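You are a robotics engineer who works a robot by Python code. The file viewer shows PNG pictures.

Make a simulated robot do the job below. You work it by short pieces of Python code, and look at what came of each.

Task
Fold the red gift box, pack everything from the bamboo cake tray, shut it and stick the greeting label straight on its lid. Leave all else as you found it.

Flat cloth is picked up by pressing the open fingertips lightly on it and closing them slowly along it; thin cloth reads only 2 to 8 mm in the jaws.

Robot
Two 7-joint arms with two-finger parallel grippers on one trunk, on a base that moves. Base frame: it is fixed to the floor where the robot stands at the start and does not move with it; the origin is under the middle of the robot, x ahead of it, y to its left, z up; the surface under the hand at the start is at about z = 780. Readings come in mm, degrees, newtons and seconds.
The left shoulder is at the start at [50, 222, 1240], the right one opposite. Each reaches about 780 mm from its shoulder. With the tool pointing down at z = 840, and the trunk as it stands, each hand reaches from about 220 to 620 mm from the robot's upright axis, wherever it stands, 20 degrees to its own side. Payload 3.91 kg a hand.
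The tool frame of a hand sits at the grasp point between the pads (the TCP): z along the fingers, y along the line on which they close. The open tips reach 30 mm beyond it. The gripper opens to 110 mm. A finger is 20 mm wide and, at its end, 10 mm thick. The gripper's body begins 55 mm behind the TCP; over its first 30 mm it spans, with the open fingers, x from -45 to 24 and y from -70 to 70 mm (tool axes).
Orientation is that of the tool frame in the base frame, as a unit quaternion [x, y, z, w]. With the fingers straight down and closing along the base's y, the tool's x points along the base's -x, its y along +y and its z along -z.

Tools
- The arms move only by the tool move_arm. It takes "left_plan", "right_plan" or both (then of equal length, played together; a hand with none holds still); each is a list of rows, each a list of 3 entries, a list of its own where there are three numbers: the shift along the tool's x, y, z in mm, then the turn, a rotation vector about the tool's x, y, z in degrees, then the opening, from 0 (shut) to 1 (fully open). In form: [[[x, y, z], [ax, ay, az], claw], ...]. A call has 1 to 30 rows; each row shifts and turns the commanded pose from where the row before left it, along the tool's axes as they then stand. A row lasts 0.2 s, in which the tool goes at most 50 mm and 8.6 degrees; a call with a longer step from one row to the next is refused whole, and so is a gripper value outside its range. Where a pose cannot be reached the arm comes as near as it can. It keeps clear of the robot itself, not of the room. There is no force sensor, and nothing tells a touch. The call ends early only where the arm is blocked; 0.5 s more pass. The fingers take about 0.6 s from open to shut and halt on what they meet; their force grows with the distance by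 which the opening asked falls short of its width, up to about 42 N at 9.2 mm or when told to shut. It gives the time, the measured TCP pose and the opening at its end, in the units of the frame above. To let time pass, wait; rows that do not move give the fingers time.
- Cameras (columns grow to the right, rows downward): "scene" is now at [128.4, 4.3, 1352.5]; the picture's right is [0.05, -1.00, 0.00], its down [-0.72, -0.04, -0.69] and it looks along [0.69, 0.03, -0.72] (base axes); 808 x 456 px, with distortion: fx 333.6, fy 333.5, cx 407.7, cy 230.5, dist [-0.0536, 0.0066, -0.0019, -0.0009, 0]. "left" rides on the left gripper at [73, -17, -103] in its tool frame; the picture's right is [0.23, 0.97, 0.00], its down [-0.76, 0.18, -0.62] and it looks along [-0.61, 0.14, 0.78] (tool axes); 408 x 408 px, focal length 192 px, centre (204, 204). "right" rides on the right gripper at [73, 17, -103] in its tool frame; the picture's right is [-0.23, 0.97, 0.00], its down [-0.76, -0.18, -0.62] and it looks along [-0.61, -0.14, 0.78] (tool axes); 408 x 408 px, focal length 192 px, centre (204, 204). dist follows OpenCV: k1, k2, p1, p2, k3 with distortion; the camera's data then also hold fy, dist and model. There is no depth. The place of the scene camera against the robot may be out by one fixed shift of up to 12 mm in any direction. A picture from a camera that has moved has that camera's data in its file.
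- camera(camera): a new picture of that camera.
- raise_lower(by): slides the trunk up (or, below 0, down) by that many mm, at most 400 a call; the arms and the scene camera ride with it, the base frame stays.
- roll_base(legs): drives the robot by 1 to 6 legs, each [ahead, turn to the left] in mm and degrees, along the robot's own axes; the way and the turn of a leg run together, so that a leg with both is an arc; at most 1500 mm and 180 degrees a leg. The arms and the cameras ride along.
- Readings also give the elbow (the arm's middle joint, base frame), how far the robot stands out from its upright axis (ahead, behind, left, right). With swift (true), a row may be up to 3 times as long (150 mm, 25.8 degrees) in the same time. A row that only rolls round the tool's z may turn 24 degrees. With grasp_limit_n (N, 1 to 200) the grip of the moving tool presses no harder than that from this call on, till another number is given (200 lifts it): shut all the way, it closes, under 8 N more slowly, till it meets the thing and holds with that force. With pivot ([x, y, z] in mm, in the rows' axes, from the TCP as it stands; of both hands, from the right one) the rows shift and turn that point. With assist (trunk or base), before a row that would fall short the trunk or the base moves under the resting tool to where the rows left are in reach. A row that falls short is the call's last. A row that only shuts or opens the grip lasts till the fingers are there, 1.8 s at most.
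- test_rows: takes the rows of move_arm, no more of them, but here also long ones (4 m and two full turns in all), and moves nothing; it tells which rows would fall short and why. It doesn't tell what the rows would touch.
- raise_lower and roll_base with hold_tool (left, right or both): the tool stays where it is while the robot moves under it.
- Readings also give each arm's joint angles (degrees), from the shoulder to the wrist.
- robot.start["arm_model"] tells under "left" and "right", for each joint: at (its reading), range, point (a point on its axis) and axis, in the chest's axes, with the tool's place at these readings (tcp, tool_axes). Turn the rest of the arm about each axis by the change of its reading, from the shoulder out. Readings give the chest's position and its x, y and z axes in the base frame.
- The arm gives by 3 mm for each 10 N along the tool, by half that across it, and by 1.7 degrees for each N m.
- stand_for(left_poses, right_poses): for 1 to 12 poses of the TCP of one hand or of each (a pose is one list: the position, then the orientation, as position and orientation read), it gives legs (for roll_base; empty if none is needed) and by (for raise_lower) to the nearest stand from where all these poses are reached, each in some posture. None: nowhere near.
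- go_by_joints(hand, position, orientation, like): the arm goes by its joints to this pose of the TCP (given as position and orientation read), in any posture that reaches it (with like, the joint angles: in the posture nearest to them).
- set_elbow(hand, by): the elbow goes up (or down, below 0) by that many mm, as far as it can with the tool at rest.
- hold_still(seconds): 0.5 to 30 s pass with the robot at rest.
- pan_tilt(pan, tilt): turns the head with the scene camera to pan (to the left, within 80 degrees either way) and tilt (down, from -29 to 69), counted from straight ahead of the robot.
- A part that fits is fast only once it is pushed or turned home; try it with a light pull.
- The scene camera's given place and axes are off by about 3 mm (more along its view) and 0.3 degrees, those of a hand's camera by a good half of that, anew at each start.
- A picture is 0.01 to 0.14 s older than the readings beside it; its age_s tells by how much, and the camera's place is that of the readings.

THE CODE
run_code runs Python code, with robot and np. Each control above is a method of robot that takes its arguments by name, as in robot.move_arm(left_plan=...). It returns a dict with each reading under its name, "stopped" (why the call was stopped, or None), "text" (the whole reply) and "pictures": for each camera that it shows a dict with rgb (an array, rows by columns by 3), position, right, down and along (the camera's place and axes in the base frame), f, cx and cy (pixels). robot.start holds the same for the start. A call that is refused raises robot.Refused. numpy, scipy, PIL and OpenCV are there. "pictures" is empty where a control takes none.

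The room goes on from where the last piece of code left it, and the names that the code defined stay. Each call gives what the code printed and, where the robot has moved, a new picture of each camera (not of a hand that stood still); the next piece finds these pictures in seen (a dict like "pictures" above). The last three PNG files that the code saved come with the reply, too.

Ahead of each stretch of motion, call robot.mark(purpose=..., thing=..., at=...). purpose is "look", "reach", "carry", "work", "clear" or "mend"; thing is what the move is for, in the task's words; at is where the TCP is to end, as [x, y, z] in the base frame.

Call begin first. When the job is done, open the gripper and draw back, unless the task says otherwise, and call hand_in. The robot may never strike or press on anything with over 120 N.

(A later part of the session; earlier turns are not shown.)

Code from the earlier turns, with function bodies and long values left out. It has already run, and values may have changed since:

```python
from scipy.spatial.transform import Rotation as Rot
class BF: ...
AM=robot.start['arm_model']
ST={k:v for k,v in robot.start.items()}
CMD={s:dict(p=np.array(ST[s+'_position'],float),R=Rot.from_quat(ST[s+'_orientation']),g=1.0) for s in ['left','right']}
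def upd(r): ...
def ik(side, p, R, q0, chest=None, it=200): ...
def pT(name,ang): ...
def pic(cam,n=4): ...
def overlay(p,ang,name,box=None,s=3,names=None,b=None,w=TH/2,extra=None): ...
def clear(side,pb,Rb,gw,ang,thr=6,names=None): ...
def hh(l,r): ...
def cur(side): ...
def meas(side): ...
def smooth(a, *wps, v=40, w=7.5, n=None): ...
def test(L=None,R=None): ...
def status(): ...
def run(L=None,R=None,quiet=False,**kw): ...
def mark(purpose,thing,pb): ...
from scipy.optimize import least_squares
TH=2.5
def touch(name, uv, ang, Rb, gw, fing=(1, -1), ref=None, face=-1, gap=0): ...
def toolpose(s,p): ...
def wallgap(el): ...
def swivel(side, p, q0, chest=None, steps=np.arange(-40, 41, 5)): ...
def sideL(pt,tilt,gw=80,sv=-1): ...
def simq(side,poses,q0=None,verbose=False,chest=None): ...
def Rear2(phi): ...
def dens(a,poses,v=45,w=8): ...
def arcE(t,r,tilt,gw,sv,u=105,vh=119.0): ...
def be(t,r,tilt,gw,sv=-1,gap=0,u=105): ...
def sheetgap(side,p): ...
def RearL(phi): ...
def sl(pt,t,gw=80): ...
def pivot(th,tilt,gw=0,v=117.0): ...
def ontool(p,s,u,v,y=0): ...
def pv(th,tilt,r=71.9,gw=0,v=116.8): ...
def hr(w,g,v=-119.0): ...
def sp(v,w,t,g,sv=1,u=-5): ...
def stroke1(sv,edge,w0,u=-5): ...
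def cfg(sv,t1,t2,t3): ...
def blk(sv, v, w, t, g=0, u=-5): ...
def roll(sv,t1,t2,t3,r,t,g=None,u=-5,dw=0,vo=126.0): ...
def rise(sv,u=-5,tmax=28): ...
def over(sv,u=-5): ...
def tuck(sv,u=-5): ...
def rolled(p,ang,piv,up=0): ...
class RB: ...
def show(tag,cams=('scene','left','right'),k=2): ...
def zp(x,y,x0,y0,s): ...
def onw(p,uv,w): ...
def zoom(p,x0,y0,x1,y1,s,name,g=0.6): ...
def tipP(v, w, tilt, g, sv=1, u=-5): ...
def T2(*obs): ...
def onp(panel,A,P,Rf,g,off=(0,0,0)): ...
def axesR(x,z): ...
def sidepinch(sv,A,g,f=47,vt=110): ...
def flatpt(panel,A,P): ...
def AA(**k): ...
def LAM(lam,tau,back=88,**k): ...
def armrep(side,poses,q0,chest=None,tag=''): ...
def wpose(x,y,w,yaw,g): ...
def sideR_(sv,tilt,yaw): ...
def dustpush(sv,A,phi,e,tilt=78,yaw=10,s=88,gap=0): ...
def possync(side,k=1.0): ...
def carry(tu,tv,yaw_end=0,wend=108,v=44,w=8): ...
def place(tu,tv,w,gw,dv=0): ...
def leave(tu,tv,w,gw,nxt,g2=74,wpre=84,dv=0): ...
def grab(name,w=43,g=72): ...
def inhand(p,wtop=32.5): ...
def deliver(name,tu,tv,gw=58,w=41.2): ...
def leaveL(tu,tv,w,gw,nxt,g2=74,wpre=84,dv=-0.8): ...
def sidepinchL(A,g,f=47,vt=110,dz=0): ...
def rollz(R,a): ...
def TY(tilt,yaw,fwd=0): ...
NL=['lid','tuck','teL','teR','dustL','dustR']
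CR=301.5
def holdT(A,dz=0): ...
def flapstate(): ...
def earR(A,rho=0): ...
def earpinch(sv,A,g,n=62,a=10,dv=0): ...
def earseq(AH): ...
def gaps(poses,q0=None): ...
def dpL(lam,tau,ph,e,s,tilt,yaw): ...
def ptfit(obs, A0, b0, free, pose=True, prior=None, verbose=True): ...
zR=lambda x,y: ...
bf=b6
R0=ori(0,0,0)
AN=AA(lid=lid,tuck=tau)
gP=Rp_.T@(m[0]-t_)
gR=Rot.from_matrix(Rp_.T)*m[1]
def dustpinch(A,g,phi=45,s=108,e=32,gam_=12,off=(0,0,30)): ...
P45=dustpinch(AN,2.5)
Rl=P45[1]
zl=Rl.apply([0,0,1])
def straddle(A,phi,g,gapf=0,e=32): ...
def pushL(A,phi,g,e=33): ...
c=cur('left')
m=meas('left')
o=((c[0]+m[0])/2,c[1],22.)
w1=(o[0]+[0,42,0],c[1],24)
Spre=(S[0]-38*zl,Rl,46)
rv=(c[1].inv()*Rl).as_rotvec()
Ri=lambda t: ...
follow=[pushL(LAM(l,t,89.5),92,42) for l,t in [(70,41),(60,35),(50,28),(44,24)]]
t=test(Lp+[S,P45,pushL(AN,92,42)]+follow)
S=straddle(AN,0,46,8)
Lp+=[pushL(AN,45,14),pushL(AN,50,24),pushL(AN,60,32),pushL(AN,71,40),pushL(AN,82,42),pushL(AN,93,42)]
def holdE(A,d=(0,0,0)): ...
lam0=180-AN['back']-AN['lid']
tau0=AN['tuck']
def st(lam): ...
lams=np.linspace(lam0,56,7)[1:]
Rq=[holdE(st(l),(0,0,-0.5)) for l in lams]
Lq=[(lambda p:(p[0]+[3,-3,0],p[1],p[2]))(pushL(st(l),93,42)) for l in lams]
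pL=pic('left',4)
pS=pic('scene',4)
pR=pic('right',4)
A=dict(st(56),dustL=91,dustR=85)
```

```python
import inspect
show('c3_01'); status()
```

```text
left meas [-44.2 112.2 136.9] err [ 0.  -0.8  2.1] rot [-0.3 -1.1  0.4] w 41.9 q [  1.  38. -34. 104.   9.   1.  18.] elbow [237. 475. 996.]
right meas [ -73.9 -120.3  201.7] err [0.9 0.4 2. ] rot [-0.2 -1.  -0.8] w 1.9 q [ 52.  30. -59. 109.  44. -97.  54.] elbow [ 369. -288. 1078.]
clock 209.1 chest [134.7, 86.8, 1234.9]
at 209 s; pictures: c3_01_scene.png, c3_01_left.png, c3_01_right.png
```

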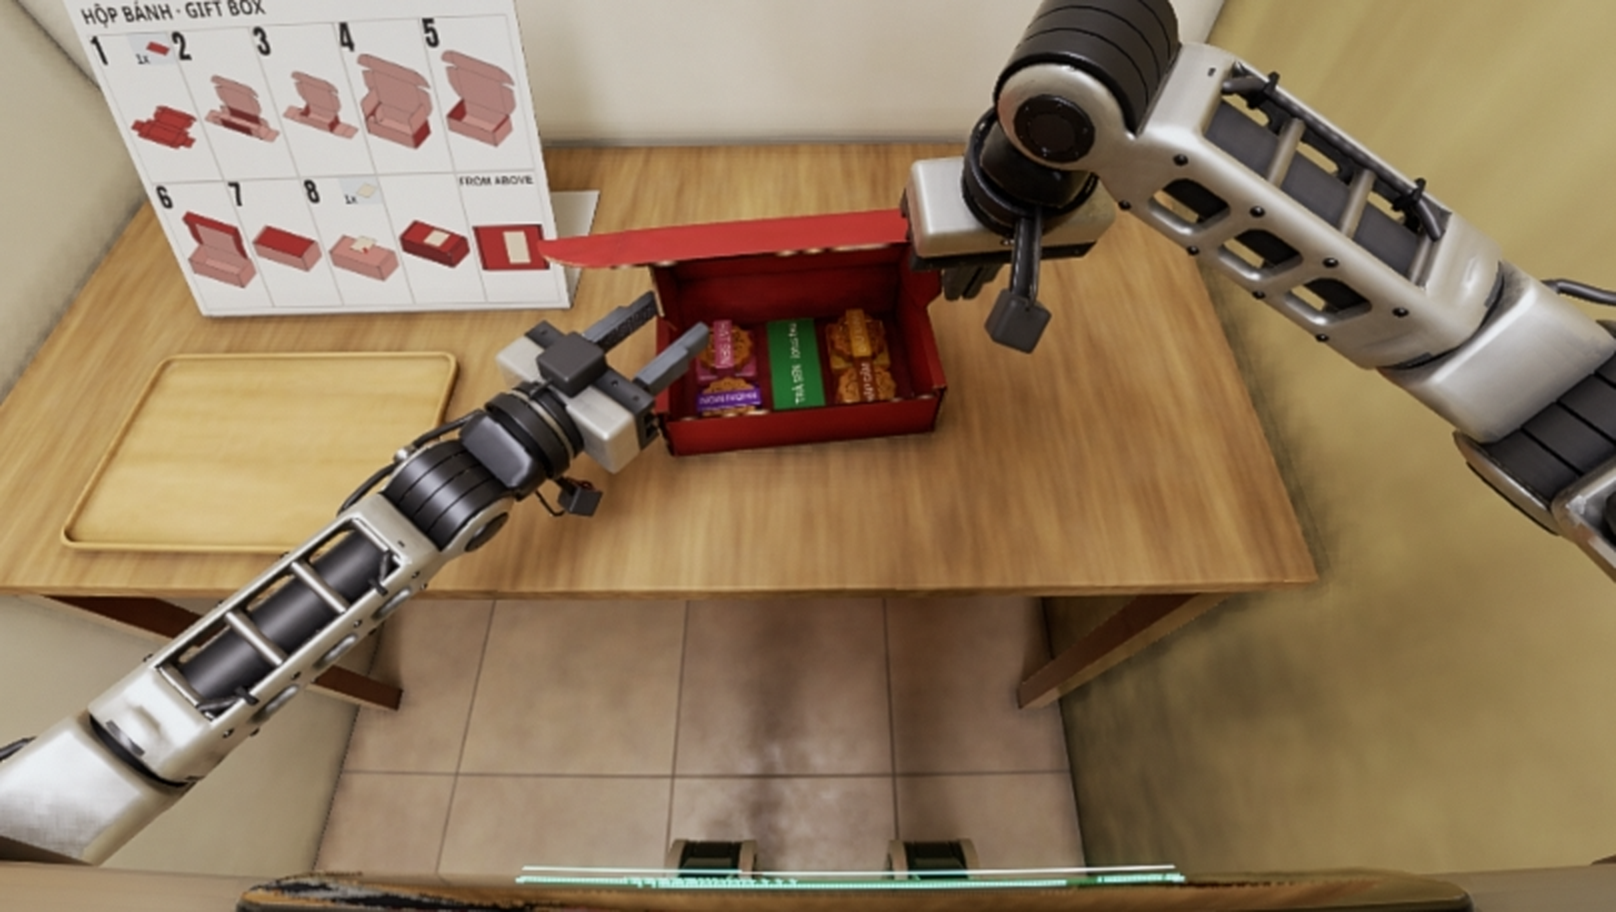

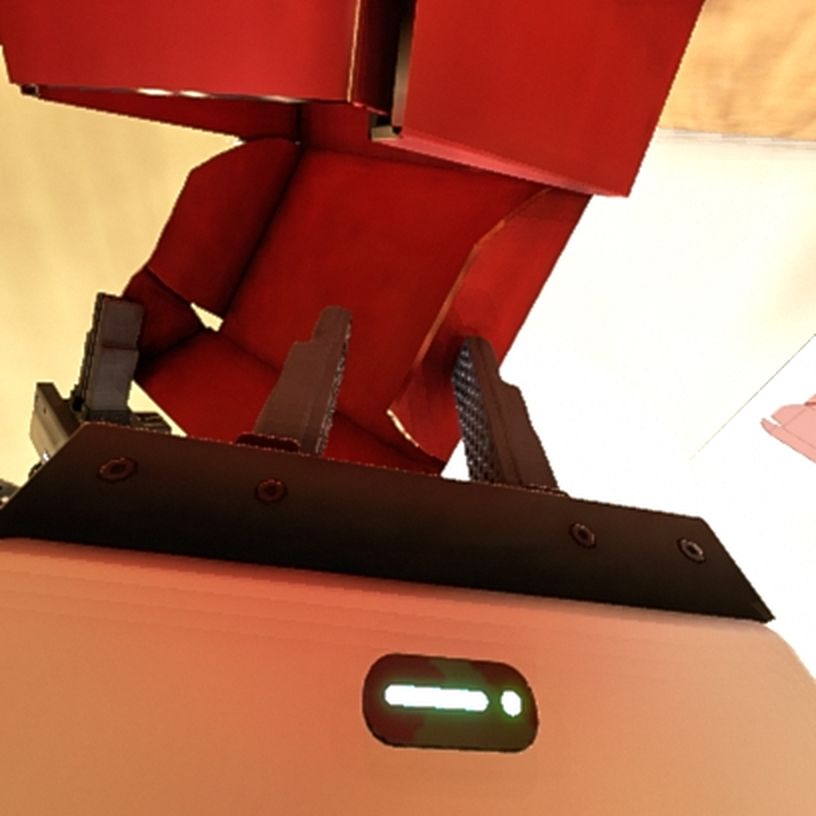

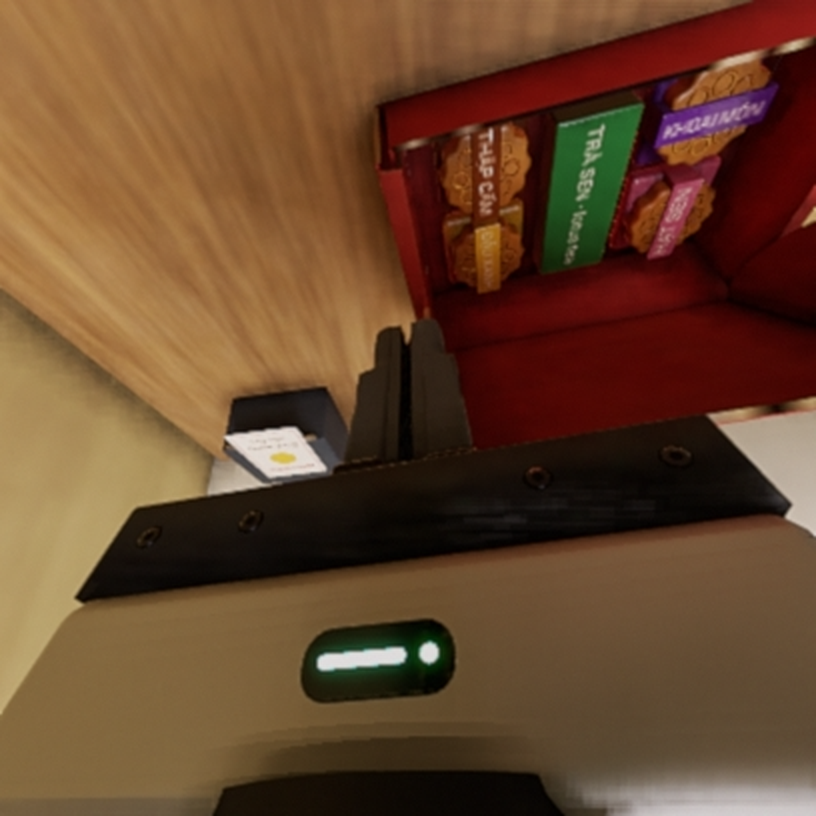

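```python
print(TH, Rl.as_matrix().round(2), R0.as_matrix().round(2))
```

```text
2.5 [[-0.05  0.7   0.71]
 [ 0.15  0.71 -0.69]
 [-0.99  0.07 -0.14]] [[-1.  0.  0.]
 [ 0.  1.  0.]
 [ 0.  0. -1.]]
at 209 s; pictures: none, as the robot has not moved
```

```python
print(lam0,tau0,cur('left')[0].round(1),cur('right')[0].round(1))
for l in (56,52,48,44):
    A=st(l); print(l,A['tuck'],A['back'],holdE(A)[0].round(1),pushL(A,93,42)[0].round(1), clear('left',*pushL(A,93,42),A))
seq=[st(52),st(48),st(44)]+[LAM(l,t,90) for l,t in ((35,17),(25,10),(20,8),(16,6),(14,6),(14,19),(10,21),(6,30),(3,40))]
P=[holdE(A) for A in seq]
simq('right',P,verbose=True);
for A,p in zip(seq,P):
    print(round(180-A['lid']-A['back']),A['tuck'],p[0].round(1),'tool z',p[1].apply([0,0,1]).round(2),'eartip',flatpt('teR',A,[306.8,-181,1.25]).round(1),'crease',flatpt('tuck',A,[301.5,0,1.25]).round(1),'edge',flatpt('tuck',A,[368,0,1.25]).round(1),clear('right',*p,A,names=['front','feR','sideR','spineR','innerR']))
```

```text
84.36368951433917 52.31706603323124 [-44.2 112.9 134.8] [ -74.8 -120.7  199.7]
56 32.41857611351558 90 [ -74.8 -120.7  200.2] [-47.2 115.9 134.8] []
52 29.61238407567705 90 [ -83.7 -120.7  192.4] [-51.9 115.9 128.4] []
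48 26.806192037838528 90 [ -92.  -120.7  184.1] [-56.2 115.9 121.8] []
44 24.0 90 [ -99.8 -120.7  175.1] [-60.1 116.  114.8] []
[ -84. -121.  192.] [ 50.  31. -59. 111.  43. -96.  55.] 0.0 0.0 [ 364. -293. 1073.]
[ -92. -121.  184.] [ 48.  32. -60. 113.  41. -95.  56.] 0.0 0.0 [ 356. -297. 1069.]
[-100. -121.  175.] [ 47.  33. -61. 115.  38. -93.  57.] 0.0 0.0 [ 348. -302. 1064.]
[-115. -121.  154.] [ 43.  35. -63. 118.  33. -90.  59.] 0.0 0.0 [ 332. -309. 1055.]
[-129. -121.  127.] [ 38.  37. -66. 119.  26. -85.  61.] 0.0 0.0 [ 313. -316. 1045.]
[-133. -121.  111.] [ 35.  38. -68. 119.  19. -81.  63.] 0.0 0.0 [ 301. -319. 1039.]
[-136. -121.   98.] [ 33.  38. -69. 119.  15. -79.  65.] 0.0 0.0 [ 293. -320. 1034.]
[-137. -121.   91.] [ 32.  39. -70. 118.  11. -76.  66.] 0.0 0.0 [ 287. -321. 1031.]
[-132. -121.   77.] [ 26.  39. -73. 116.  -9. -67.  74.] 0.0 0.0 [ 263. -321. 1020.]
[-131. -121.   61.] [ 22.  39. -74. 112. -21. -62.  80.] 0.0 0.0 [ 250. -317. 1011.]
[-123. -121.   39.] [ 17.  35. -74. 101. -46. -55.  95.] 0.0 0.0 [ 231. -301.  993.]
[-112. -121.   22.] [ 15.  30. -74.  87. -71. -55. 115.] 0.0 0.0 [ 228. -277.  978.]
right wallgap [40, 34, 29, 20, 12, 9, 7, 6, 3, 6, 20, 44] maxerr 0.0 qmin [ 15.  30. -74.  87. -71. -96.  55.] qmax [ 50.  39. -59. 119.  43. -55. 115.] end [ 15.  30. -74.  87. -71. -55. 115.]
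52 29.61238407567705 [ -83.7 -120.7  192.4] tool z [ 0.35  0.   -0.94] eartip [ -47.3 -120.5  138.7] crease [-19.4   0.  192.6] edge [-80.8   0.  217.9] []
48 26.806192037838528 [ -92.  -120.7  184.1] tool z [ 0.37  0.   -0.93] eartip [ -54.5 -120.5  131.1] crease [-27.7   0.  185.6] edge [-89.7   0.  209.6] []
44 24.0 [ -99.8 -120.7  175.1] tool z [ 0.39  0.   -0.92] eartip [ -61.2 -120.5  122.9] crease [-35.6   0.  178. ] edge [-98.1   0.  200.7] []
35 17 [-115.3 -120.7  153.9] tool z [ 0.42  0.   -0.91] eartip [ -74.9 -120.5  103.1] crease [-51.2   0.  159. ] edge [-114.4    0.   179.6] []
25 10 [-128.6 -120.7  127. ] tool z [ 0.47  0.   -0.88] eartip [ -85.6 -120.5   78.3] crease [-64.8   0.  135.4] edge [-129.1    0.   152.6] []
20 8 [-133.3 -120.7  111. ] tool z [ 0.51  0.   -0.86] eartip [ -87.8 -120.5   64.7] crease [-70.1   0.  122.8] edge [-135.1    0.   136.6] []
16 6 [-136.2 -120.7   98.4] tool z [ 0.54  0.   -0.84] eartip [ -89.2 -120.5   53.7] crease [-73.4   0.  112.4] edge [-138.9    0.   123.9] []
14 6 [-137.1 -120.7   91. ] tool z [ 0.57  0.   -0.82] eartip [ -88.5 -120.5   47.9] crease [-74.9   0.  107.1] edge [-140.7    0.   116.4] []
14 19 [-131.9 -120.7   77.4] tool z [ 0.74  0.   -0.67] eartip [ -74.9 -120.5   46.4] crease [-74.9   0.  107.1] edge [-141.1    0.   101.3] []
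10 21 [-130.7 -120.7   60.9] tool z [ 0.81  0.   -0.59] eartip [ -70.8 -120.5   36. ] crease [-77.1   0.   96.4] edge [-142.4    0.    83.7] []
6 30 [-122.9 -120.7   38.9] tool z [ 0.92  0.   -0.39] eartip [ -58.9 -120.5   28.2] crease [-78.6   0.   85.6] edge [-139.4    0.    58.6] [('table', 'cam', -19.5)]
3 40 [-111.9 -120.7   22. ] tool z [ 0.98  0.   -0.18] eartip [ -47.1 -120.5   25.9] crease [-79.3   0.   77.4] edge [-132.4    0.    37.4] [('front', 'f+1', 0.7), ('front', 'f-1', 3.4), ('feR', 'f+1', 0.6), ('feR', 'f-1', 3.4), ('sideR', 'f+1', 3.3), ('sideR', 'f-1', 1.4), ('table', 'wrist', 3.4), ('table', 'cam', -62.5)]
at 209 s; pictures: none, as the robot has not moved
```

```python
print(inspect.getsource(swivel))
o=swivel('right',cur('right'),ST['right_joint angles'])
print(o if o is None else type(o))
```

```text
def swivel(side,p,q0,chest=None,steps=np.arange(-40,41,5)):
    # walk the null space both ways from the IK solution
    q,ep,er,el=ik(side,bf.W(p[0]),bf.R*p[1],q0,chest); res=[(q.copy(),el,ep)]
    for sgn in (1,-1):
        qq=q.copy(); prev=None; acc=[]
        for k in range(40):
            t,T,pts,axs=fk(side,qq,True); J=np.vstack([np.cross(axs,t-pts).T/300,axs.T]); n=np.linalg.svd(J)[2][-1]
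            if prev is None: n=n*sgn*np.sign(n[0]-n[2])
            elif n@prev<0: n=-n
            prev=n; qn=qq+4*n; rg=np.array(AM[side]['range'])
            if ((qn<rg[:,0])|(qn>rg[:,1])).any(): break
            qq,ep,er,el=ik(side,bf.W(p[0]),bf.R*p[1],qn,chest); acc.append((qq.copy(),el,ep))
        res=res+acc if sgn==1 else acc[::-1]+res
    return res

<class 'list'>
at 209 s; pictures: none, as the robot has not moved
```

```python
for q,el,ep in o[::3]:
    if 950<el[2]<1090:
        print('start',q.round(),el.round(),round(wallgap(el)))
        simq('right',P[:10],q0=q);
print([ (a['range']) for a in robot.start['arm_model']['right']['joints']] if 'joints' in robot.start['arm_model']['right'] else AM['right']['range'])
```

```text
start [  22.  -22.   -6.  108.  -20. -112.   -8.] [295. -37. 986.] 289
right wallgap [287, 286, 284, 279, 271, 265, 260, 256, 239, 230] maxerr 0.0 qmin [ -20.  -21.  -11.  111.  -20. -110.   -8.] qmax [ 18. -10.  -7. 119. -11. -40.  -3.] end [-20. -10. -11. 112. -11. -40.  -3.]
start [  22.  -16.  -10.  108.  -13. -113.   -2.] [300. -66. 978.] 261
right wallgap [258, 256, 253, 247, 238, 231, 226, 222, 207, 202] maxerr 0.0 qmin [ -19.  -15.  -15.  111.  -14. -112.   -2.] qmax [ 19.  -4. -11. 119. -12. -41.   7.] end [-19.  -4. -15. 112. -14. -41.   7.]
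start [  24.  -10.  -14.  108.   -6. -114.    5.] [306. -94. 975.] 233
right wallgap [230, 227, 223, 215, 205, 197, 192, 189, 175, 173] maxerr 0.0 qmin [ -17.   -9.  -20.  111.  -16. -113.    5.] qmax [ 21.   2. -15. 119.  -7. -43.  16.] end [-17.   2. -19. 112. -16. -43.  16.]
start [  25.   -4.  -18.  108.    1. -115.   11.] [ 312. -122.  975.] 206
right wallgap [202, 198, 193, 184, 172, 165, 160, 156, 144, 145] maxerr 0.0 qmin [ -14.   -4.  -24.  111.  -19. -113.   12.] qmax [ 23.   8. -19. 119.   0. -45.  24.] end [-14.   8. -24. 112. -19. -45.  24.]
start [  27.    1.  -23.  108.    7. -114.   18.] [ 319. -150.  979.] 179
right wallgap [174, 169, 164, 154, 142, 134, 129, 125, 115, 117] maxerr 0.0 qmin [ -11.    2.  -29.  111.  -20. -113.   18.] qmax [ 25.  14. -23. 119.   7. -47.  33.] end [-11.  13. -29. 112. -20. -47.  33.]
start [  30.    6.  -27.  108.   14. -113.   25.] [ 327. -176.  986.] 153
right wallgap [147, 142, 137, 126, 113, 105, 100, 97, 88, 90] maxerr 0.0 qmin [  -8.    7.  -35.  111.  -22. -112.   25.] qmax [ 27.  19. -28. 119.  13. -50.  42.] end [ -8.  19. -35. 112. -22. -50.  42.]
start [  33.   12.  -32.  108.   21. -111.   31.] [ 335. -202.  997.] 128
right wallgap [122, 117, 111, 99, 87, 79, 75, 72, 64, 67] maxerr 0.0 qmin [  -4.   13.  -41.  111.  -22. -110.   31.] qmax [ 30.  25. -33. 119.  20. -52.  50.] end [ -4.  24. -41. 112. -22. -52.  50.]
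start [  36.   16.  -38.  108.   27. -109.   37.] [ 344. -226. 1012.] 105
right wallgap [99, 93, 87, 76, 63, 57, 53, 50, 43, 46] maxerr 0.0 qmin [   1.   18.  -48.  111.  -23. -108.   37.] qmax [ 34.  29. -38. 119.  26. -55.  57.] end [  1.  29. -48. 112. -23. -55.  57.]
start [  40.   21.  -43.  108.   33. -106.   42.] [ 352. -248. 1029.] 84
right wallgap [78, 72, 66, 55, 44, 38, 34, 32, 27, 29] maxerr 0.0 qmin [   7.   22.  -55.  111.  -23. -105.   43.] qmax [ 38.  33. -44. 119.  31. -57.  65.] end [  7.  33. -55. 112. -23. -57.  65.]
start [  45.   25.  -50.  108.   38. -102.   47.] [ 361. -267. 1049.] 66
right wallgap [59, 54, 48, 38, 28, 23, 20, 18, 14, 17] maxerr 0.0 qmin [  13.   26.  -63.  111.  -22. -101.   48.] qmax [ 43.  36. -50. 119.  37. -59.  71.] end [ 13.  36. -63. 112. -22. -59.  71.]
start [ 50.  28. -56. 108.  43. -98.  52.] [ 369. -283. 1071.] 51
right wallgap [44, 39, 33, 24, 16, 11, 9, 8, 5, 8] maxerr 0.0 qmin [ 20.  30. -71. 111. -21. -97.  53.] qmax [ 48.  39. -57. 119.  41. -62.  78.] end [ 20.  38. -71. 112. -21. -62.  78.]
[[-66.0, 170.0], [-23.0, 147.0], [-147.0, 147.0], [2.0, 144.0], [-164.0, 164.0], [-115.0, 115.0], [-172.0, 172.0]]
at 209 s; pictures: none, as the robot has not moved
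```

```python
Ls=[];Rs=[]
for l in (53,50,47,44):
    A=st(l); p=pushL(A,93,42); Ls.append((p[0]+[3,-3,0],p[1],p[2])); Rs.append(holdE(A))
t=test(Ls,Rs)
if 'every row' in t:
    mark('work','lid of the gift box',Rs[-1][0]); run(Ls,Rs)
    r=robot.set_elbow(hand='right',by=-60); upd(r); status(); print(wallgap(np.array(ST['right_elbow'])))
show('c3_02')
```

```text
test 4 rows: every row is in reach
left meas [-57.5 113.4 115.7] err [-0.4  0.4  0.9] rot [-0.2 -0.9  0.5] w 41.9 q [ -2.  36. -33. 102.   8.   4.  16.] elbow [224. 470. 992.]
right meas [ -99.1 -119.4  176.9] err [0.7 1.3 1.8] rot [-0.1 -0.9 -0.4] w 1.9 q [ 47.  33. -62. 115.  37. -93.  58.] elbow [ 348. -303. 1068.]
clock 210.3 chest [134.6, 87.6, 1236.6]
left meas [-57.6 113.  116.2] err [-0.6  0.   1.4] rot [-0.3 -0.9  0.4] w 41.8 q [ -2.  36. -33. 102.   8.   4.  16.] elbow [226. 471. 990.]
right meas [ -99.3 -120.6  175.9] err [0.5 0.1 0.8] rot [ 0.1 -1.  -0.3] w 1.9 q [  33.   25.  -45.  116.   27. -101.   45.] elbow [ 319. -264. 1013.]
clock 211.2 chest [134.8, 87.6, 1236.1]
65.04280399999998
at 211 s; pictures: scene, right, left, c3_02_scene.png, c3_02_left.png, c3_02_right.png
```

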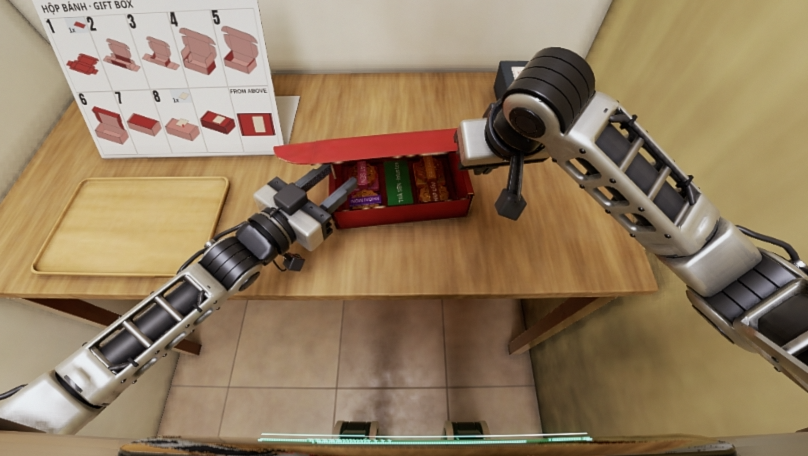

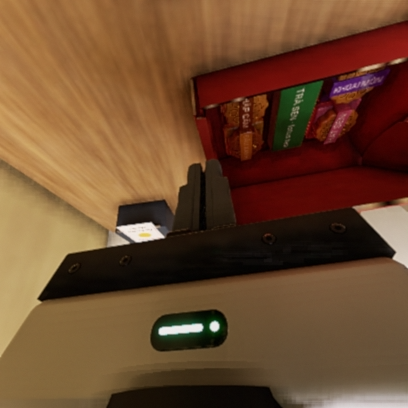

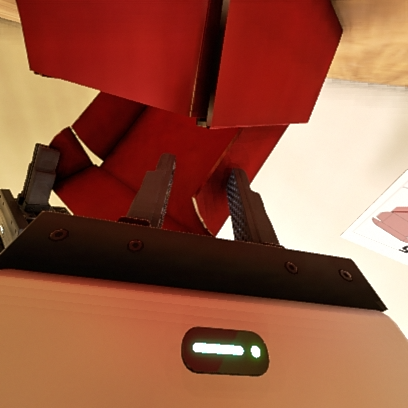

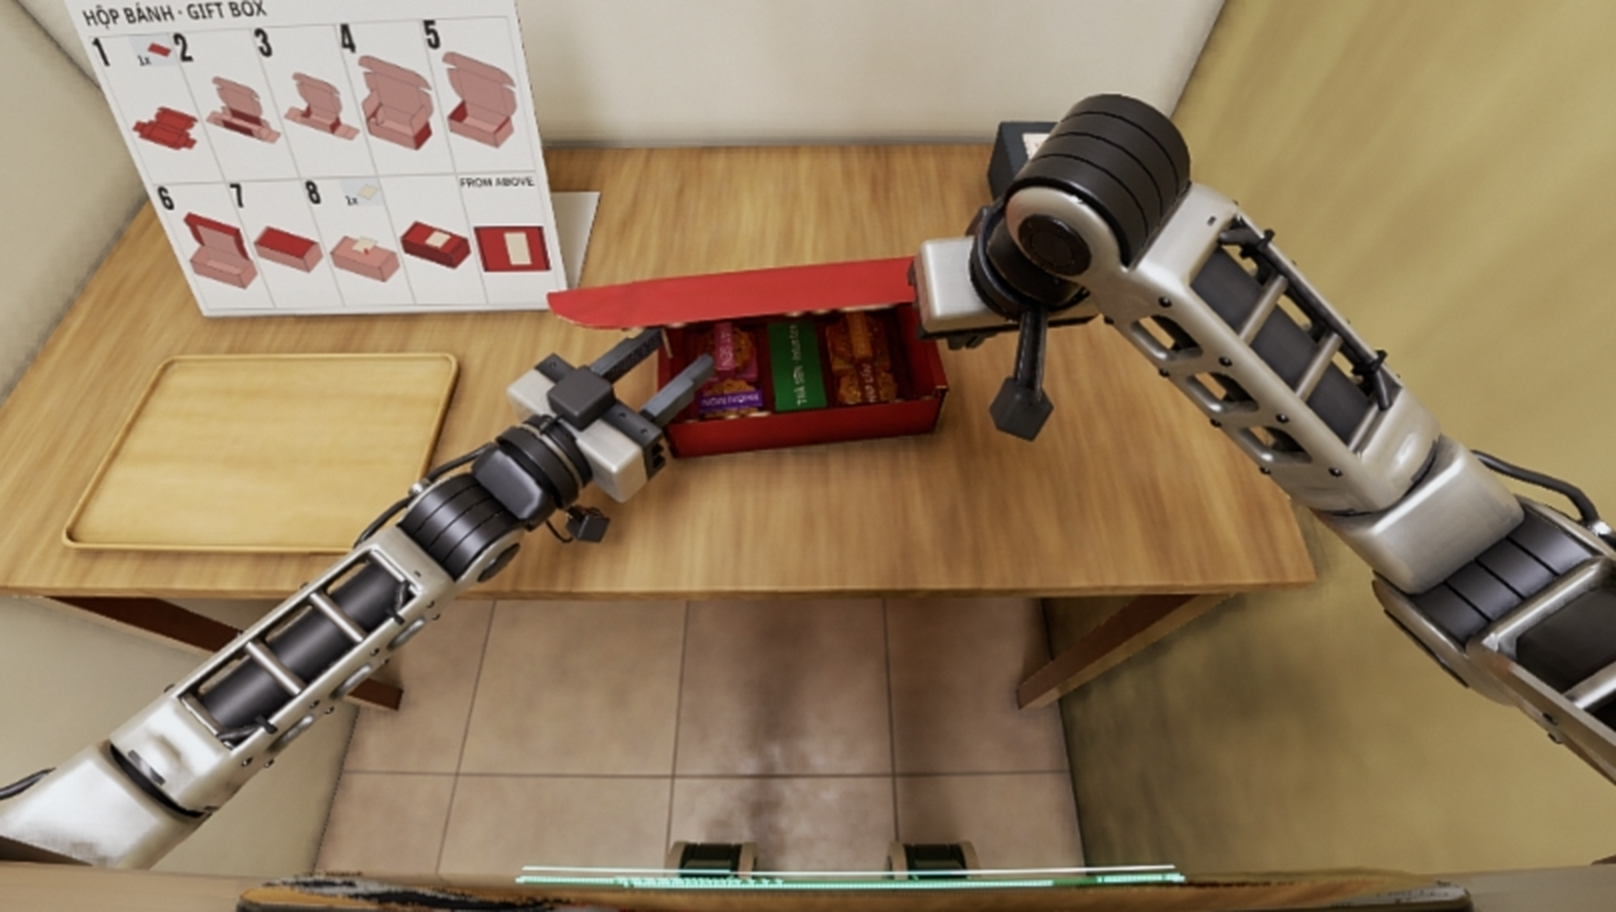

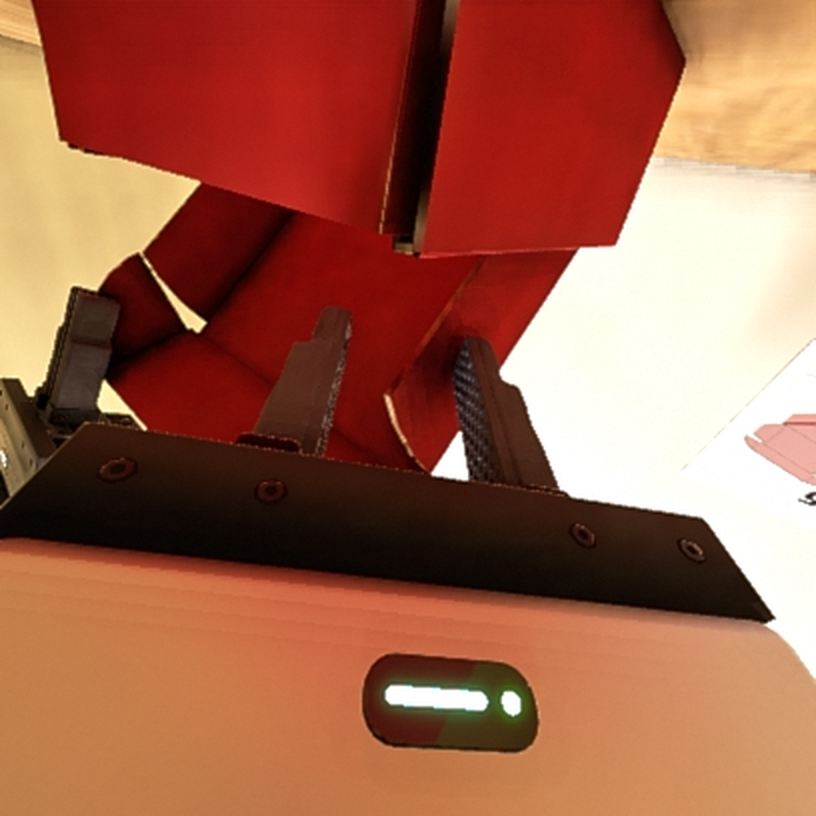

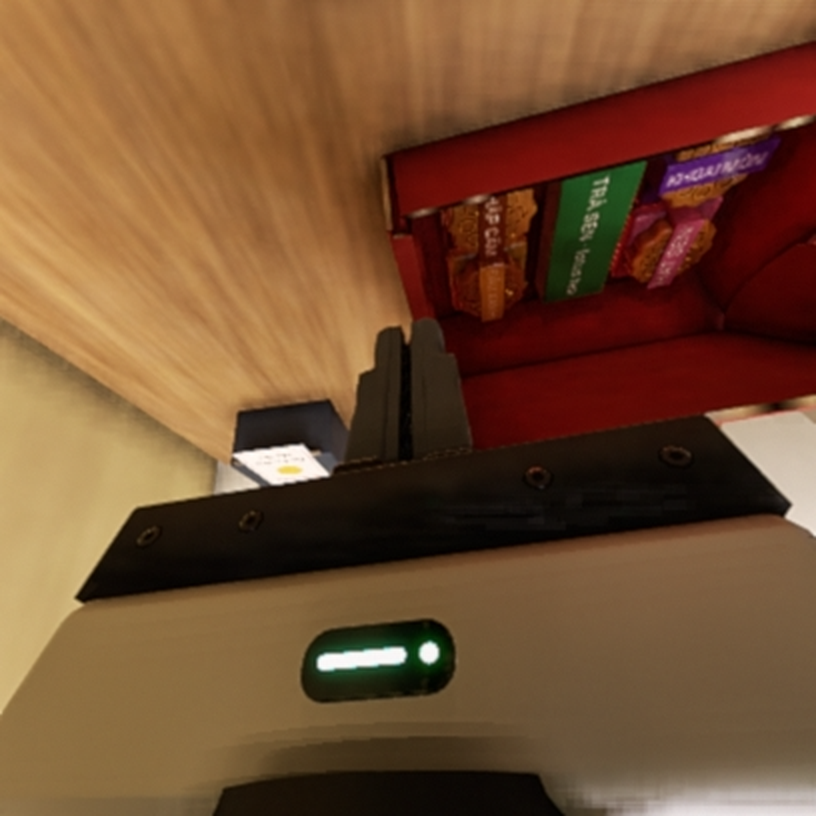

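```python
pL=pic('left',6); pR=pic('right',6); pS=pic('scene',4)
A=st(44); A['dustL']=90
zoom(pR,170,60,250,180,8,'c3_03a.png',0.6)
zoom(pL,160,0,260,150,6,'c3_03b.png',0.6)
overlay(pS,A,'c3_03c.png',(260,110,500,250),6,names=['front','sideL','sideR','spineL','spineR','tuck','teL'])
print(bf.B(pL['position']),bf.B(pR['position']),bf.B(pS['position']))
```

```text
[-144.92564581  181.38641724   56.20506385] [-209.97637255 -105.09860832  243.60522855] [-402.86687532   35.7264211   535.        ]
at 211 s; pictures: c3_03a.png, c3_03b.png, c3_03c.png
```

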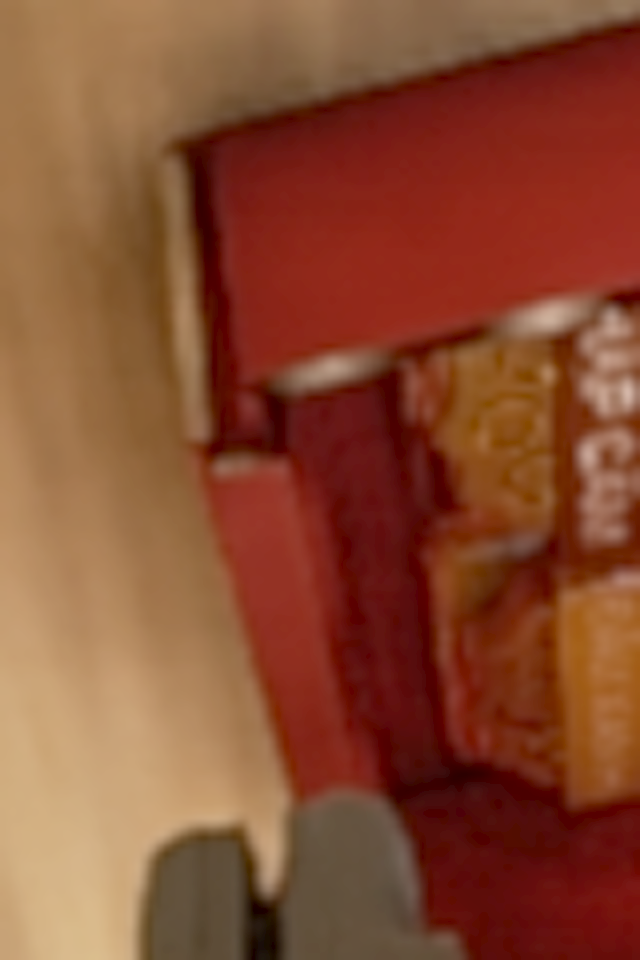

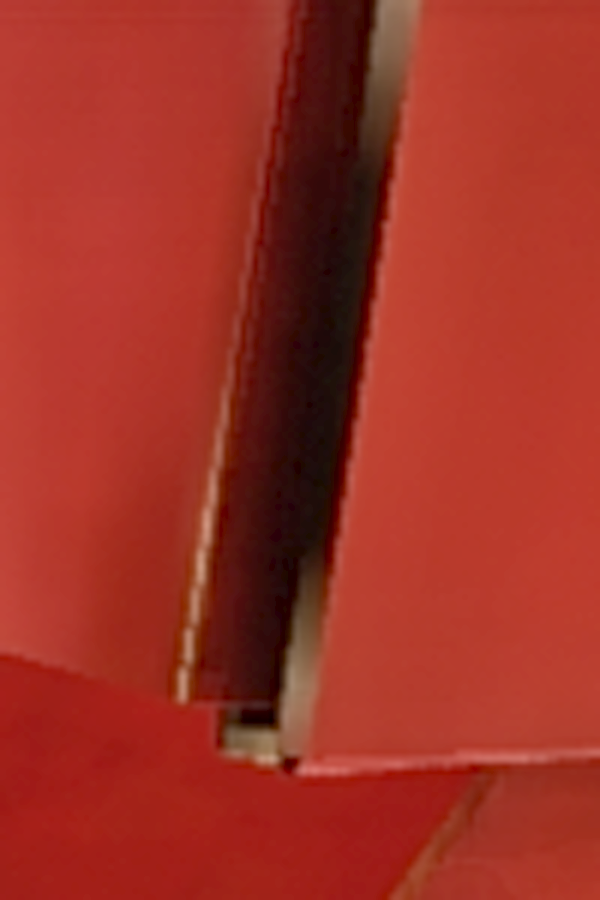

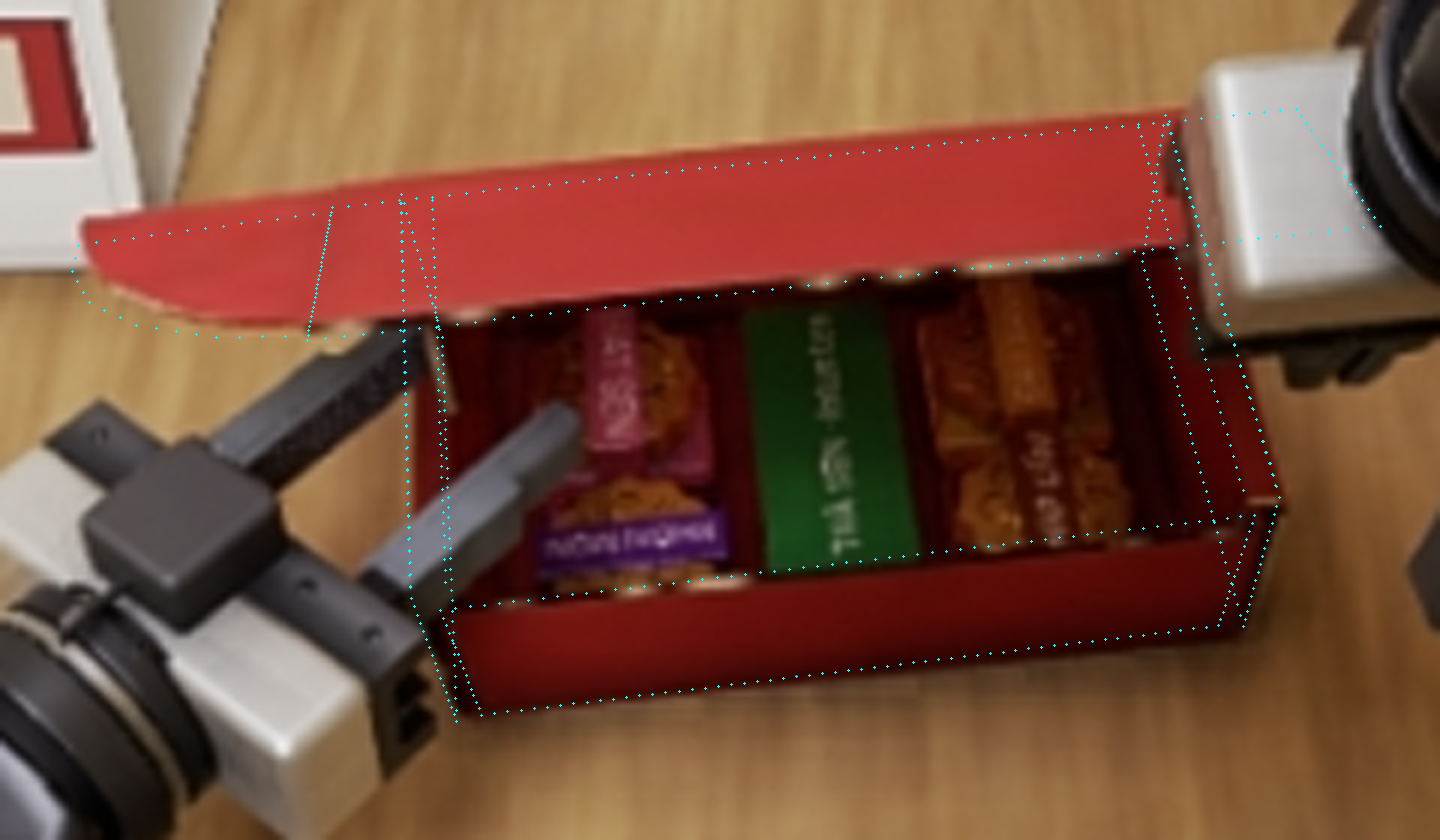

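```python
zr=lambda x,y: zp(x,y,170,60,8); zl=lambda x,y: zp(x,y,160,0,6)
print('R wall bottom',onw(pR,zr(176,150),0.5).round(1),'R wall top',onw(pR,zr(199,440),69.5).round(1),'spine end',onw(pR,zr(250,462),70).round(1),'front corner',onw(pR,zr(243,393),67).round(1), 'front bottom corner',onw(pR,zr(215,140),0.5).round(1))
overlay(pL,A,'c3_04a.png',(0,0,408,260),3,names=['front','sideL','spineL','lid','dustL','dustR','tuck','teR'])
overlay(pR,A,'c3_04b.png',(150,0,408,220),5,names=['front','sideR','spineR','back','dustL'])
```

```text
R wall bottom [ -79.1 -126.3    0.5] R wall top [ -81.4 -127.    69.5] spine end [ -76.7 -121.4   70. ] front corner [ -84.5 -120.3   67. ] front bottom corner [ -79.  -120.2    0.5]
at 211 s; pictures: c3_04a.png, c3_04b.png
```

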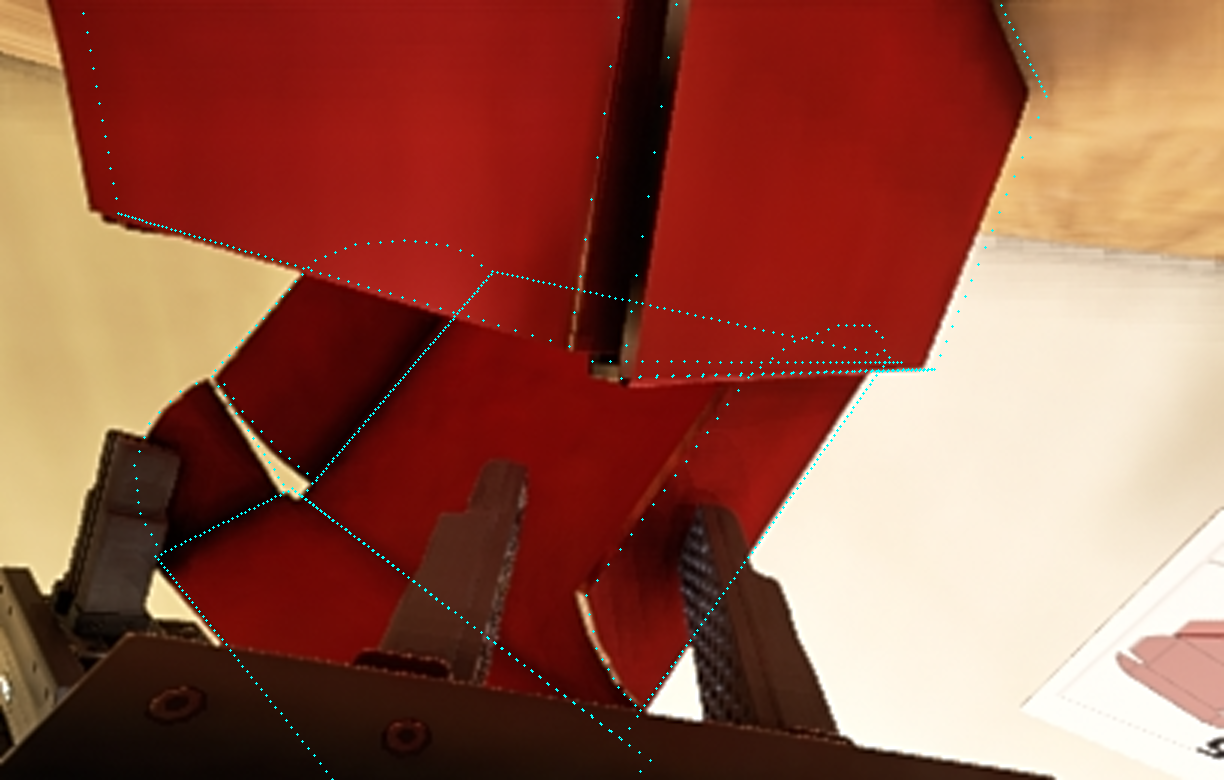

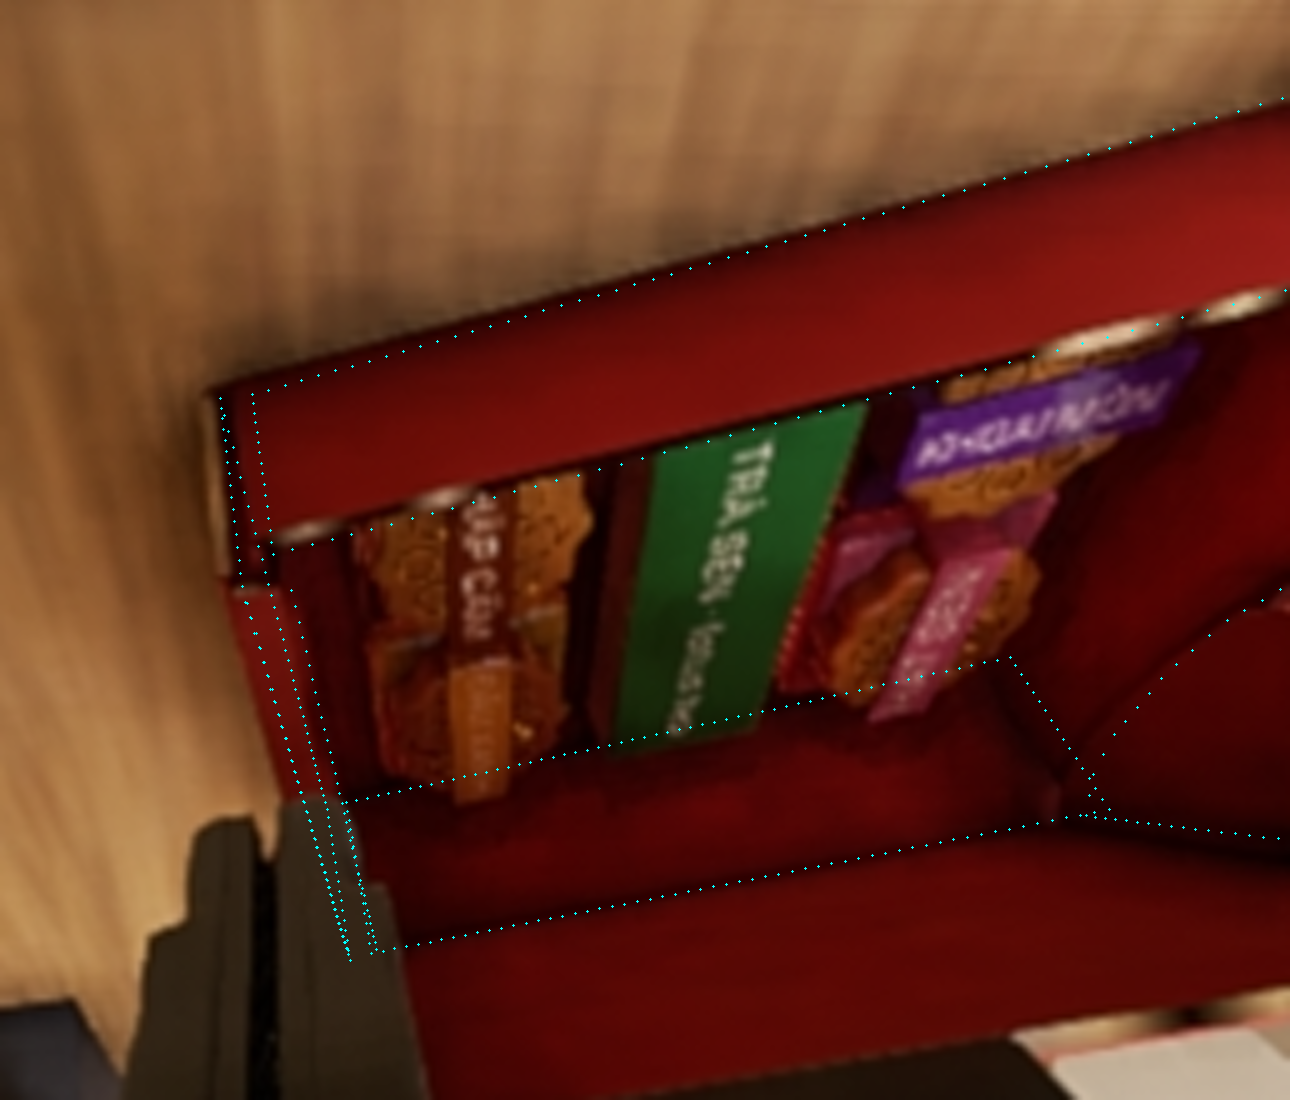

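```python
m=meas('right')
pts=[m[0]+m[1].apply(x) for x in [[10,0,30],[10,0,20],[10,0,10],[10,0,0],[10,0,-10],[10,0,-20],[10,11,30],[10,-11,30],[10,16,0],[10,-16,0]]]
overlay(pR,A,'c3_05a.png',(165,140,255,240),10,names=[],extra=pts)
z3=lambda x,y: zp(x,y,0,0,3); zs=lambda x,y: zp(x,y,260,110,6)
obs=[(pL,'sideL',(-78,193,0),zl(308,762)),(pL,'sideL',(78,193,0),z3(925,367)),(pL,'sideL',(78,124.4,0),z3(1030,95)),(pL,'front',(-143,116.5,0),zl(176,700)),(pL,'front',(-143,-117.5,0),z3(92,210)),
(pR,'sideR',(-78,-124.4,1.25),zr(176,150)),(pR,'sideR',(-78,-193,1.25),zr(199,440)),(pR,'spineR',(-74,-198,1.25),zr(250,462)),(pR,'front',(-143,-117.5,1.25),zr(243,393)),
(pS,'sideL',(-78,124.4,0),zs(460,712)),(pS,'sideR',(-78,-124.4,0),zs(1243,637)),(pS,'sideR',(-78,-193,0),zs(1282,503))]
b1,A1=ptfit(obs,A,bf,['front'])
for sel,nm in ((obs[:5],'L'),(obs[5:9],'R')):
    print(nm); ptfit(sel,A,bf,['front'])
```

```text
[-0.09 -3.57 -1.47 85.43] [[0.2, -1.2], [-0.1, -0.2], [0.4, 1.7], [-0.5, -2.4], [1.8, -0.2], [-0.2, -1.5], [1.1, 0.1], [0.3, -0.5], [1.1, -1.1], [-0.6, 0.0], [1.9, -0.6], [1.6, 0.3]]
L
[-3.14 -2.44 -1.81 86.76] [[-0.5, -0.3], [-0.2, -0.0], [0.8, 0.8], [0.6, -1.4], [-0.5, -0.3]]
R
[-8.99  1.48  2.93 85.94] [[-0.7, -0.7], [0.5, 0.9], [-0.1, -0.1], [0.2, -0.1]]
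at 211 s; pictures: c3_05a.png
```

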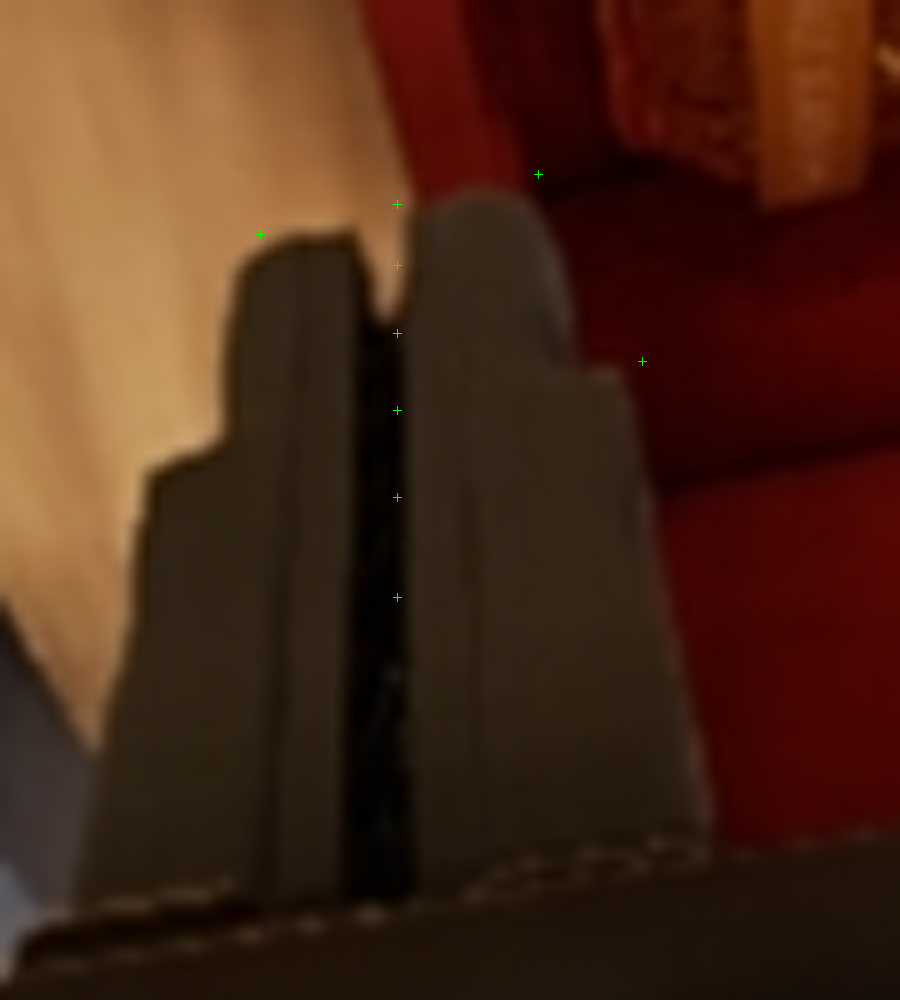

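```python
bf_old=bf
bf=BF(*bf_old.W([0,-2.7,0])[:2],bf_old.yaw-1.4,780.)
print(bf_old.W([0,0,0]),bf.W([0,0,0]),bf.yaw)
c=cur('right'); print(c[0].round(1),np.degrees((c[1]*holdE(st(44))[1].inv()).as_rotvec()).round(2))
def f(x):
    p=holdE(LAM(x[0],x[1],x[2])); return np.r_[(p[0]-c[0])[[0,2]],np.degrees((c[1]*p[1].inv()).as_rotvec())[1]]
s=least_squares(f,[44,24,90]); print(s.x.round(2)); Anow=LAM(*s.x)
dV=(c[0]-holdE(Anow)[0]); print(dV)
# left hand orientation: fingers horizontal-ish from the front left, camera toward the robot
def RL(az,tilt):
    a=np.radians(az); t=np.radians(tilt)
    return axesR([-np.sin(a),-np.cos(a),0],[np.cos(a)*np.cos(t),-np.sin(a)*np.cos(t),-np.sin(t)])
for az in (25,30,35,40):
  for tilt in (18,25,32):
    A=LAM(16,6,88,teL=90,dustL=88); R=RL(az,tilt)
    p=touch('teL',(CR+27,120.5+48),A,R,0)
    cam=p[0]+R.apply([73,-17,-103])
    q,ep,er,el=ik('left',bf.W(p[0]),bf.R*R,[-10,30,-30,115,8,20,-70])
    print(az,tilt,p[0].round(),'cam',cam.round(),q.round(),round(ep,1),el.round(),clear('left',*p,A,thr=10))
```

```text
[654.89383911  72.63809822 780.        ] [655.05802656  69.94309498 780.        ] 2.0863168694895498
[ -96.9 -120.4  175.1] [-0.  -0.   1.4]
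[44.03 24.03 87.59]
[-1.98951966e-11  2.95984822e-01  2.27373675e-11]
25 18 [-128.  144.   75.] cam [-243.  117.  123.] [-28. -17.  10. 113.  60. -34.  12.] 0.0 [ 78. 230. 976.] [('teL', 'f+1', 1.6), ('teL', 'f-1', 0.2)]
25 25 [-128.  144.   77.] cam [-237.  114.  136.] [-27. -23.  12. 117.  43. -42.  22.] 0.0 [ 88. 203. 981.] [('teL', 'f+1', 2.0), ('teL', 'f-1', 0.4)]
25 32 [-127.  144.   80.] cam [-229.  111.  149.] [-25. -22.  10. 120.  29. -48.  35.] 0.0 [ 95. 204. 977.] [('teL', 'f+1', 2.4), ('teL', 'f-1', 0.5), ('teL', 'F-1', 9.8)]
30 18 [-126.  146.   74.] cam [-243.  129.  122.] [-27. -10.   8. 112.  63. -36.  14.] 0.0 [ 82. 264. 967.] [('teL', 'f+1', 1.8), ('teL', 'f-1', 0.3)]
30 25 [-126.  146.   77.] cam [-237.  126.  136.] [-24. -22.  16. 116.  47. -49.  18.] 0.0 [ 99. 206. 975.] [('teL', 'f+1', 2.4), ('teL', 'f-1', 0.2)]
30 32 [-126.  146.   79.] cam [-230.  122.  148.] [-23. -22.  14. 120.  34. -54.  29.] 0.0 [105. 206. 972.] [('teL', 'f+1', 2.8), ('teL', 'f-1', 0.3)]
35 18 [-125.  148.   74.] cam [-242.  141.  122.] [-26.  -3.   6. 111.  67. -36.  16.] 0.0 [ 89. 302. 960.] [('teL', 'f+1', 2.0), ('teL', 'f-1', 0.3)]
35 25 [-124.  148.   76.] cam [-237.  138.  135.] [-22. -21.  18. 115.  50. -56.  15.] 0.0 [110. 213. 968.] [('teL', 'f+1', 2.7), ('teL', 'f-1', 0.0)]
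35 32 [-124.  148.   79.] cam [-230.  133.  148.] [-20. -22.  17. 118.  37. -61.  24.] 0.0 [118. 207. 968.] [('teL', 'f+1', 3.2), ('teL', 'f-1', 0.5)]
40 18 [-123.  150.   73.] cam [-241.  153.  121.] [-25.   5.   3. 109.  72. -36.  16.] 0.0 [100. 340. 958.] [('teL', 'f+1', 2.1), ('teL', 'f-1', 0.2)]
40 25 [-122.  150.   76.] cam [-235.  149.  135.] [-21. -14.  17. 113.  53. -57.  17.] 0.0 [114. 245. 958.] [('teL', 'f+1', 2.9), ('teL', 'f-1', 0.1)]
40 32 [-122.  149.   79.] cam [-229.  144.  148.] [-17. -21.  20. 117.  40. -67.  20.] 0.0 [132. 209. 963.] [('teL', 'f+1', 3.5), ('teL', 'f-1', 0.5)]
at 211 s; pictures: none, as the robot has not moved
```

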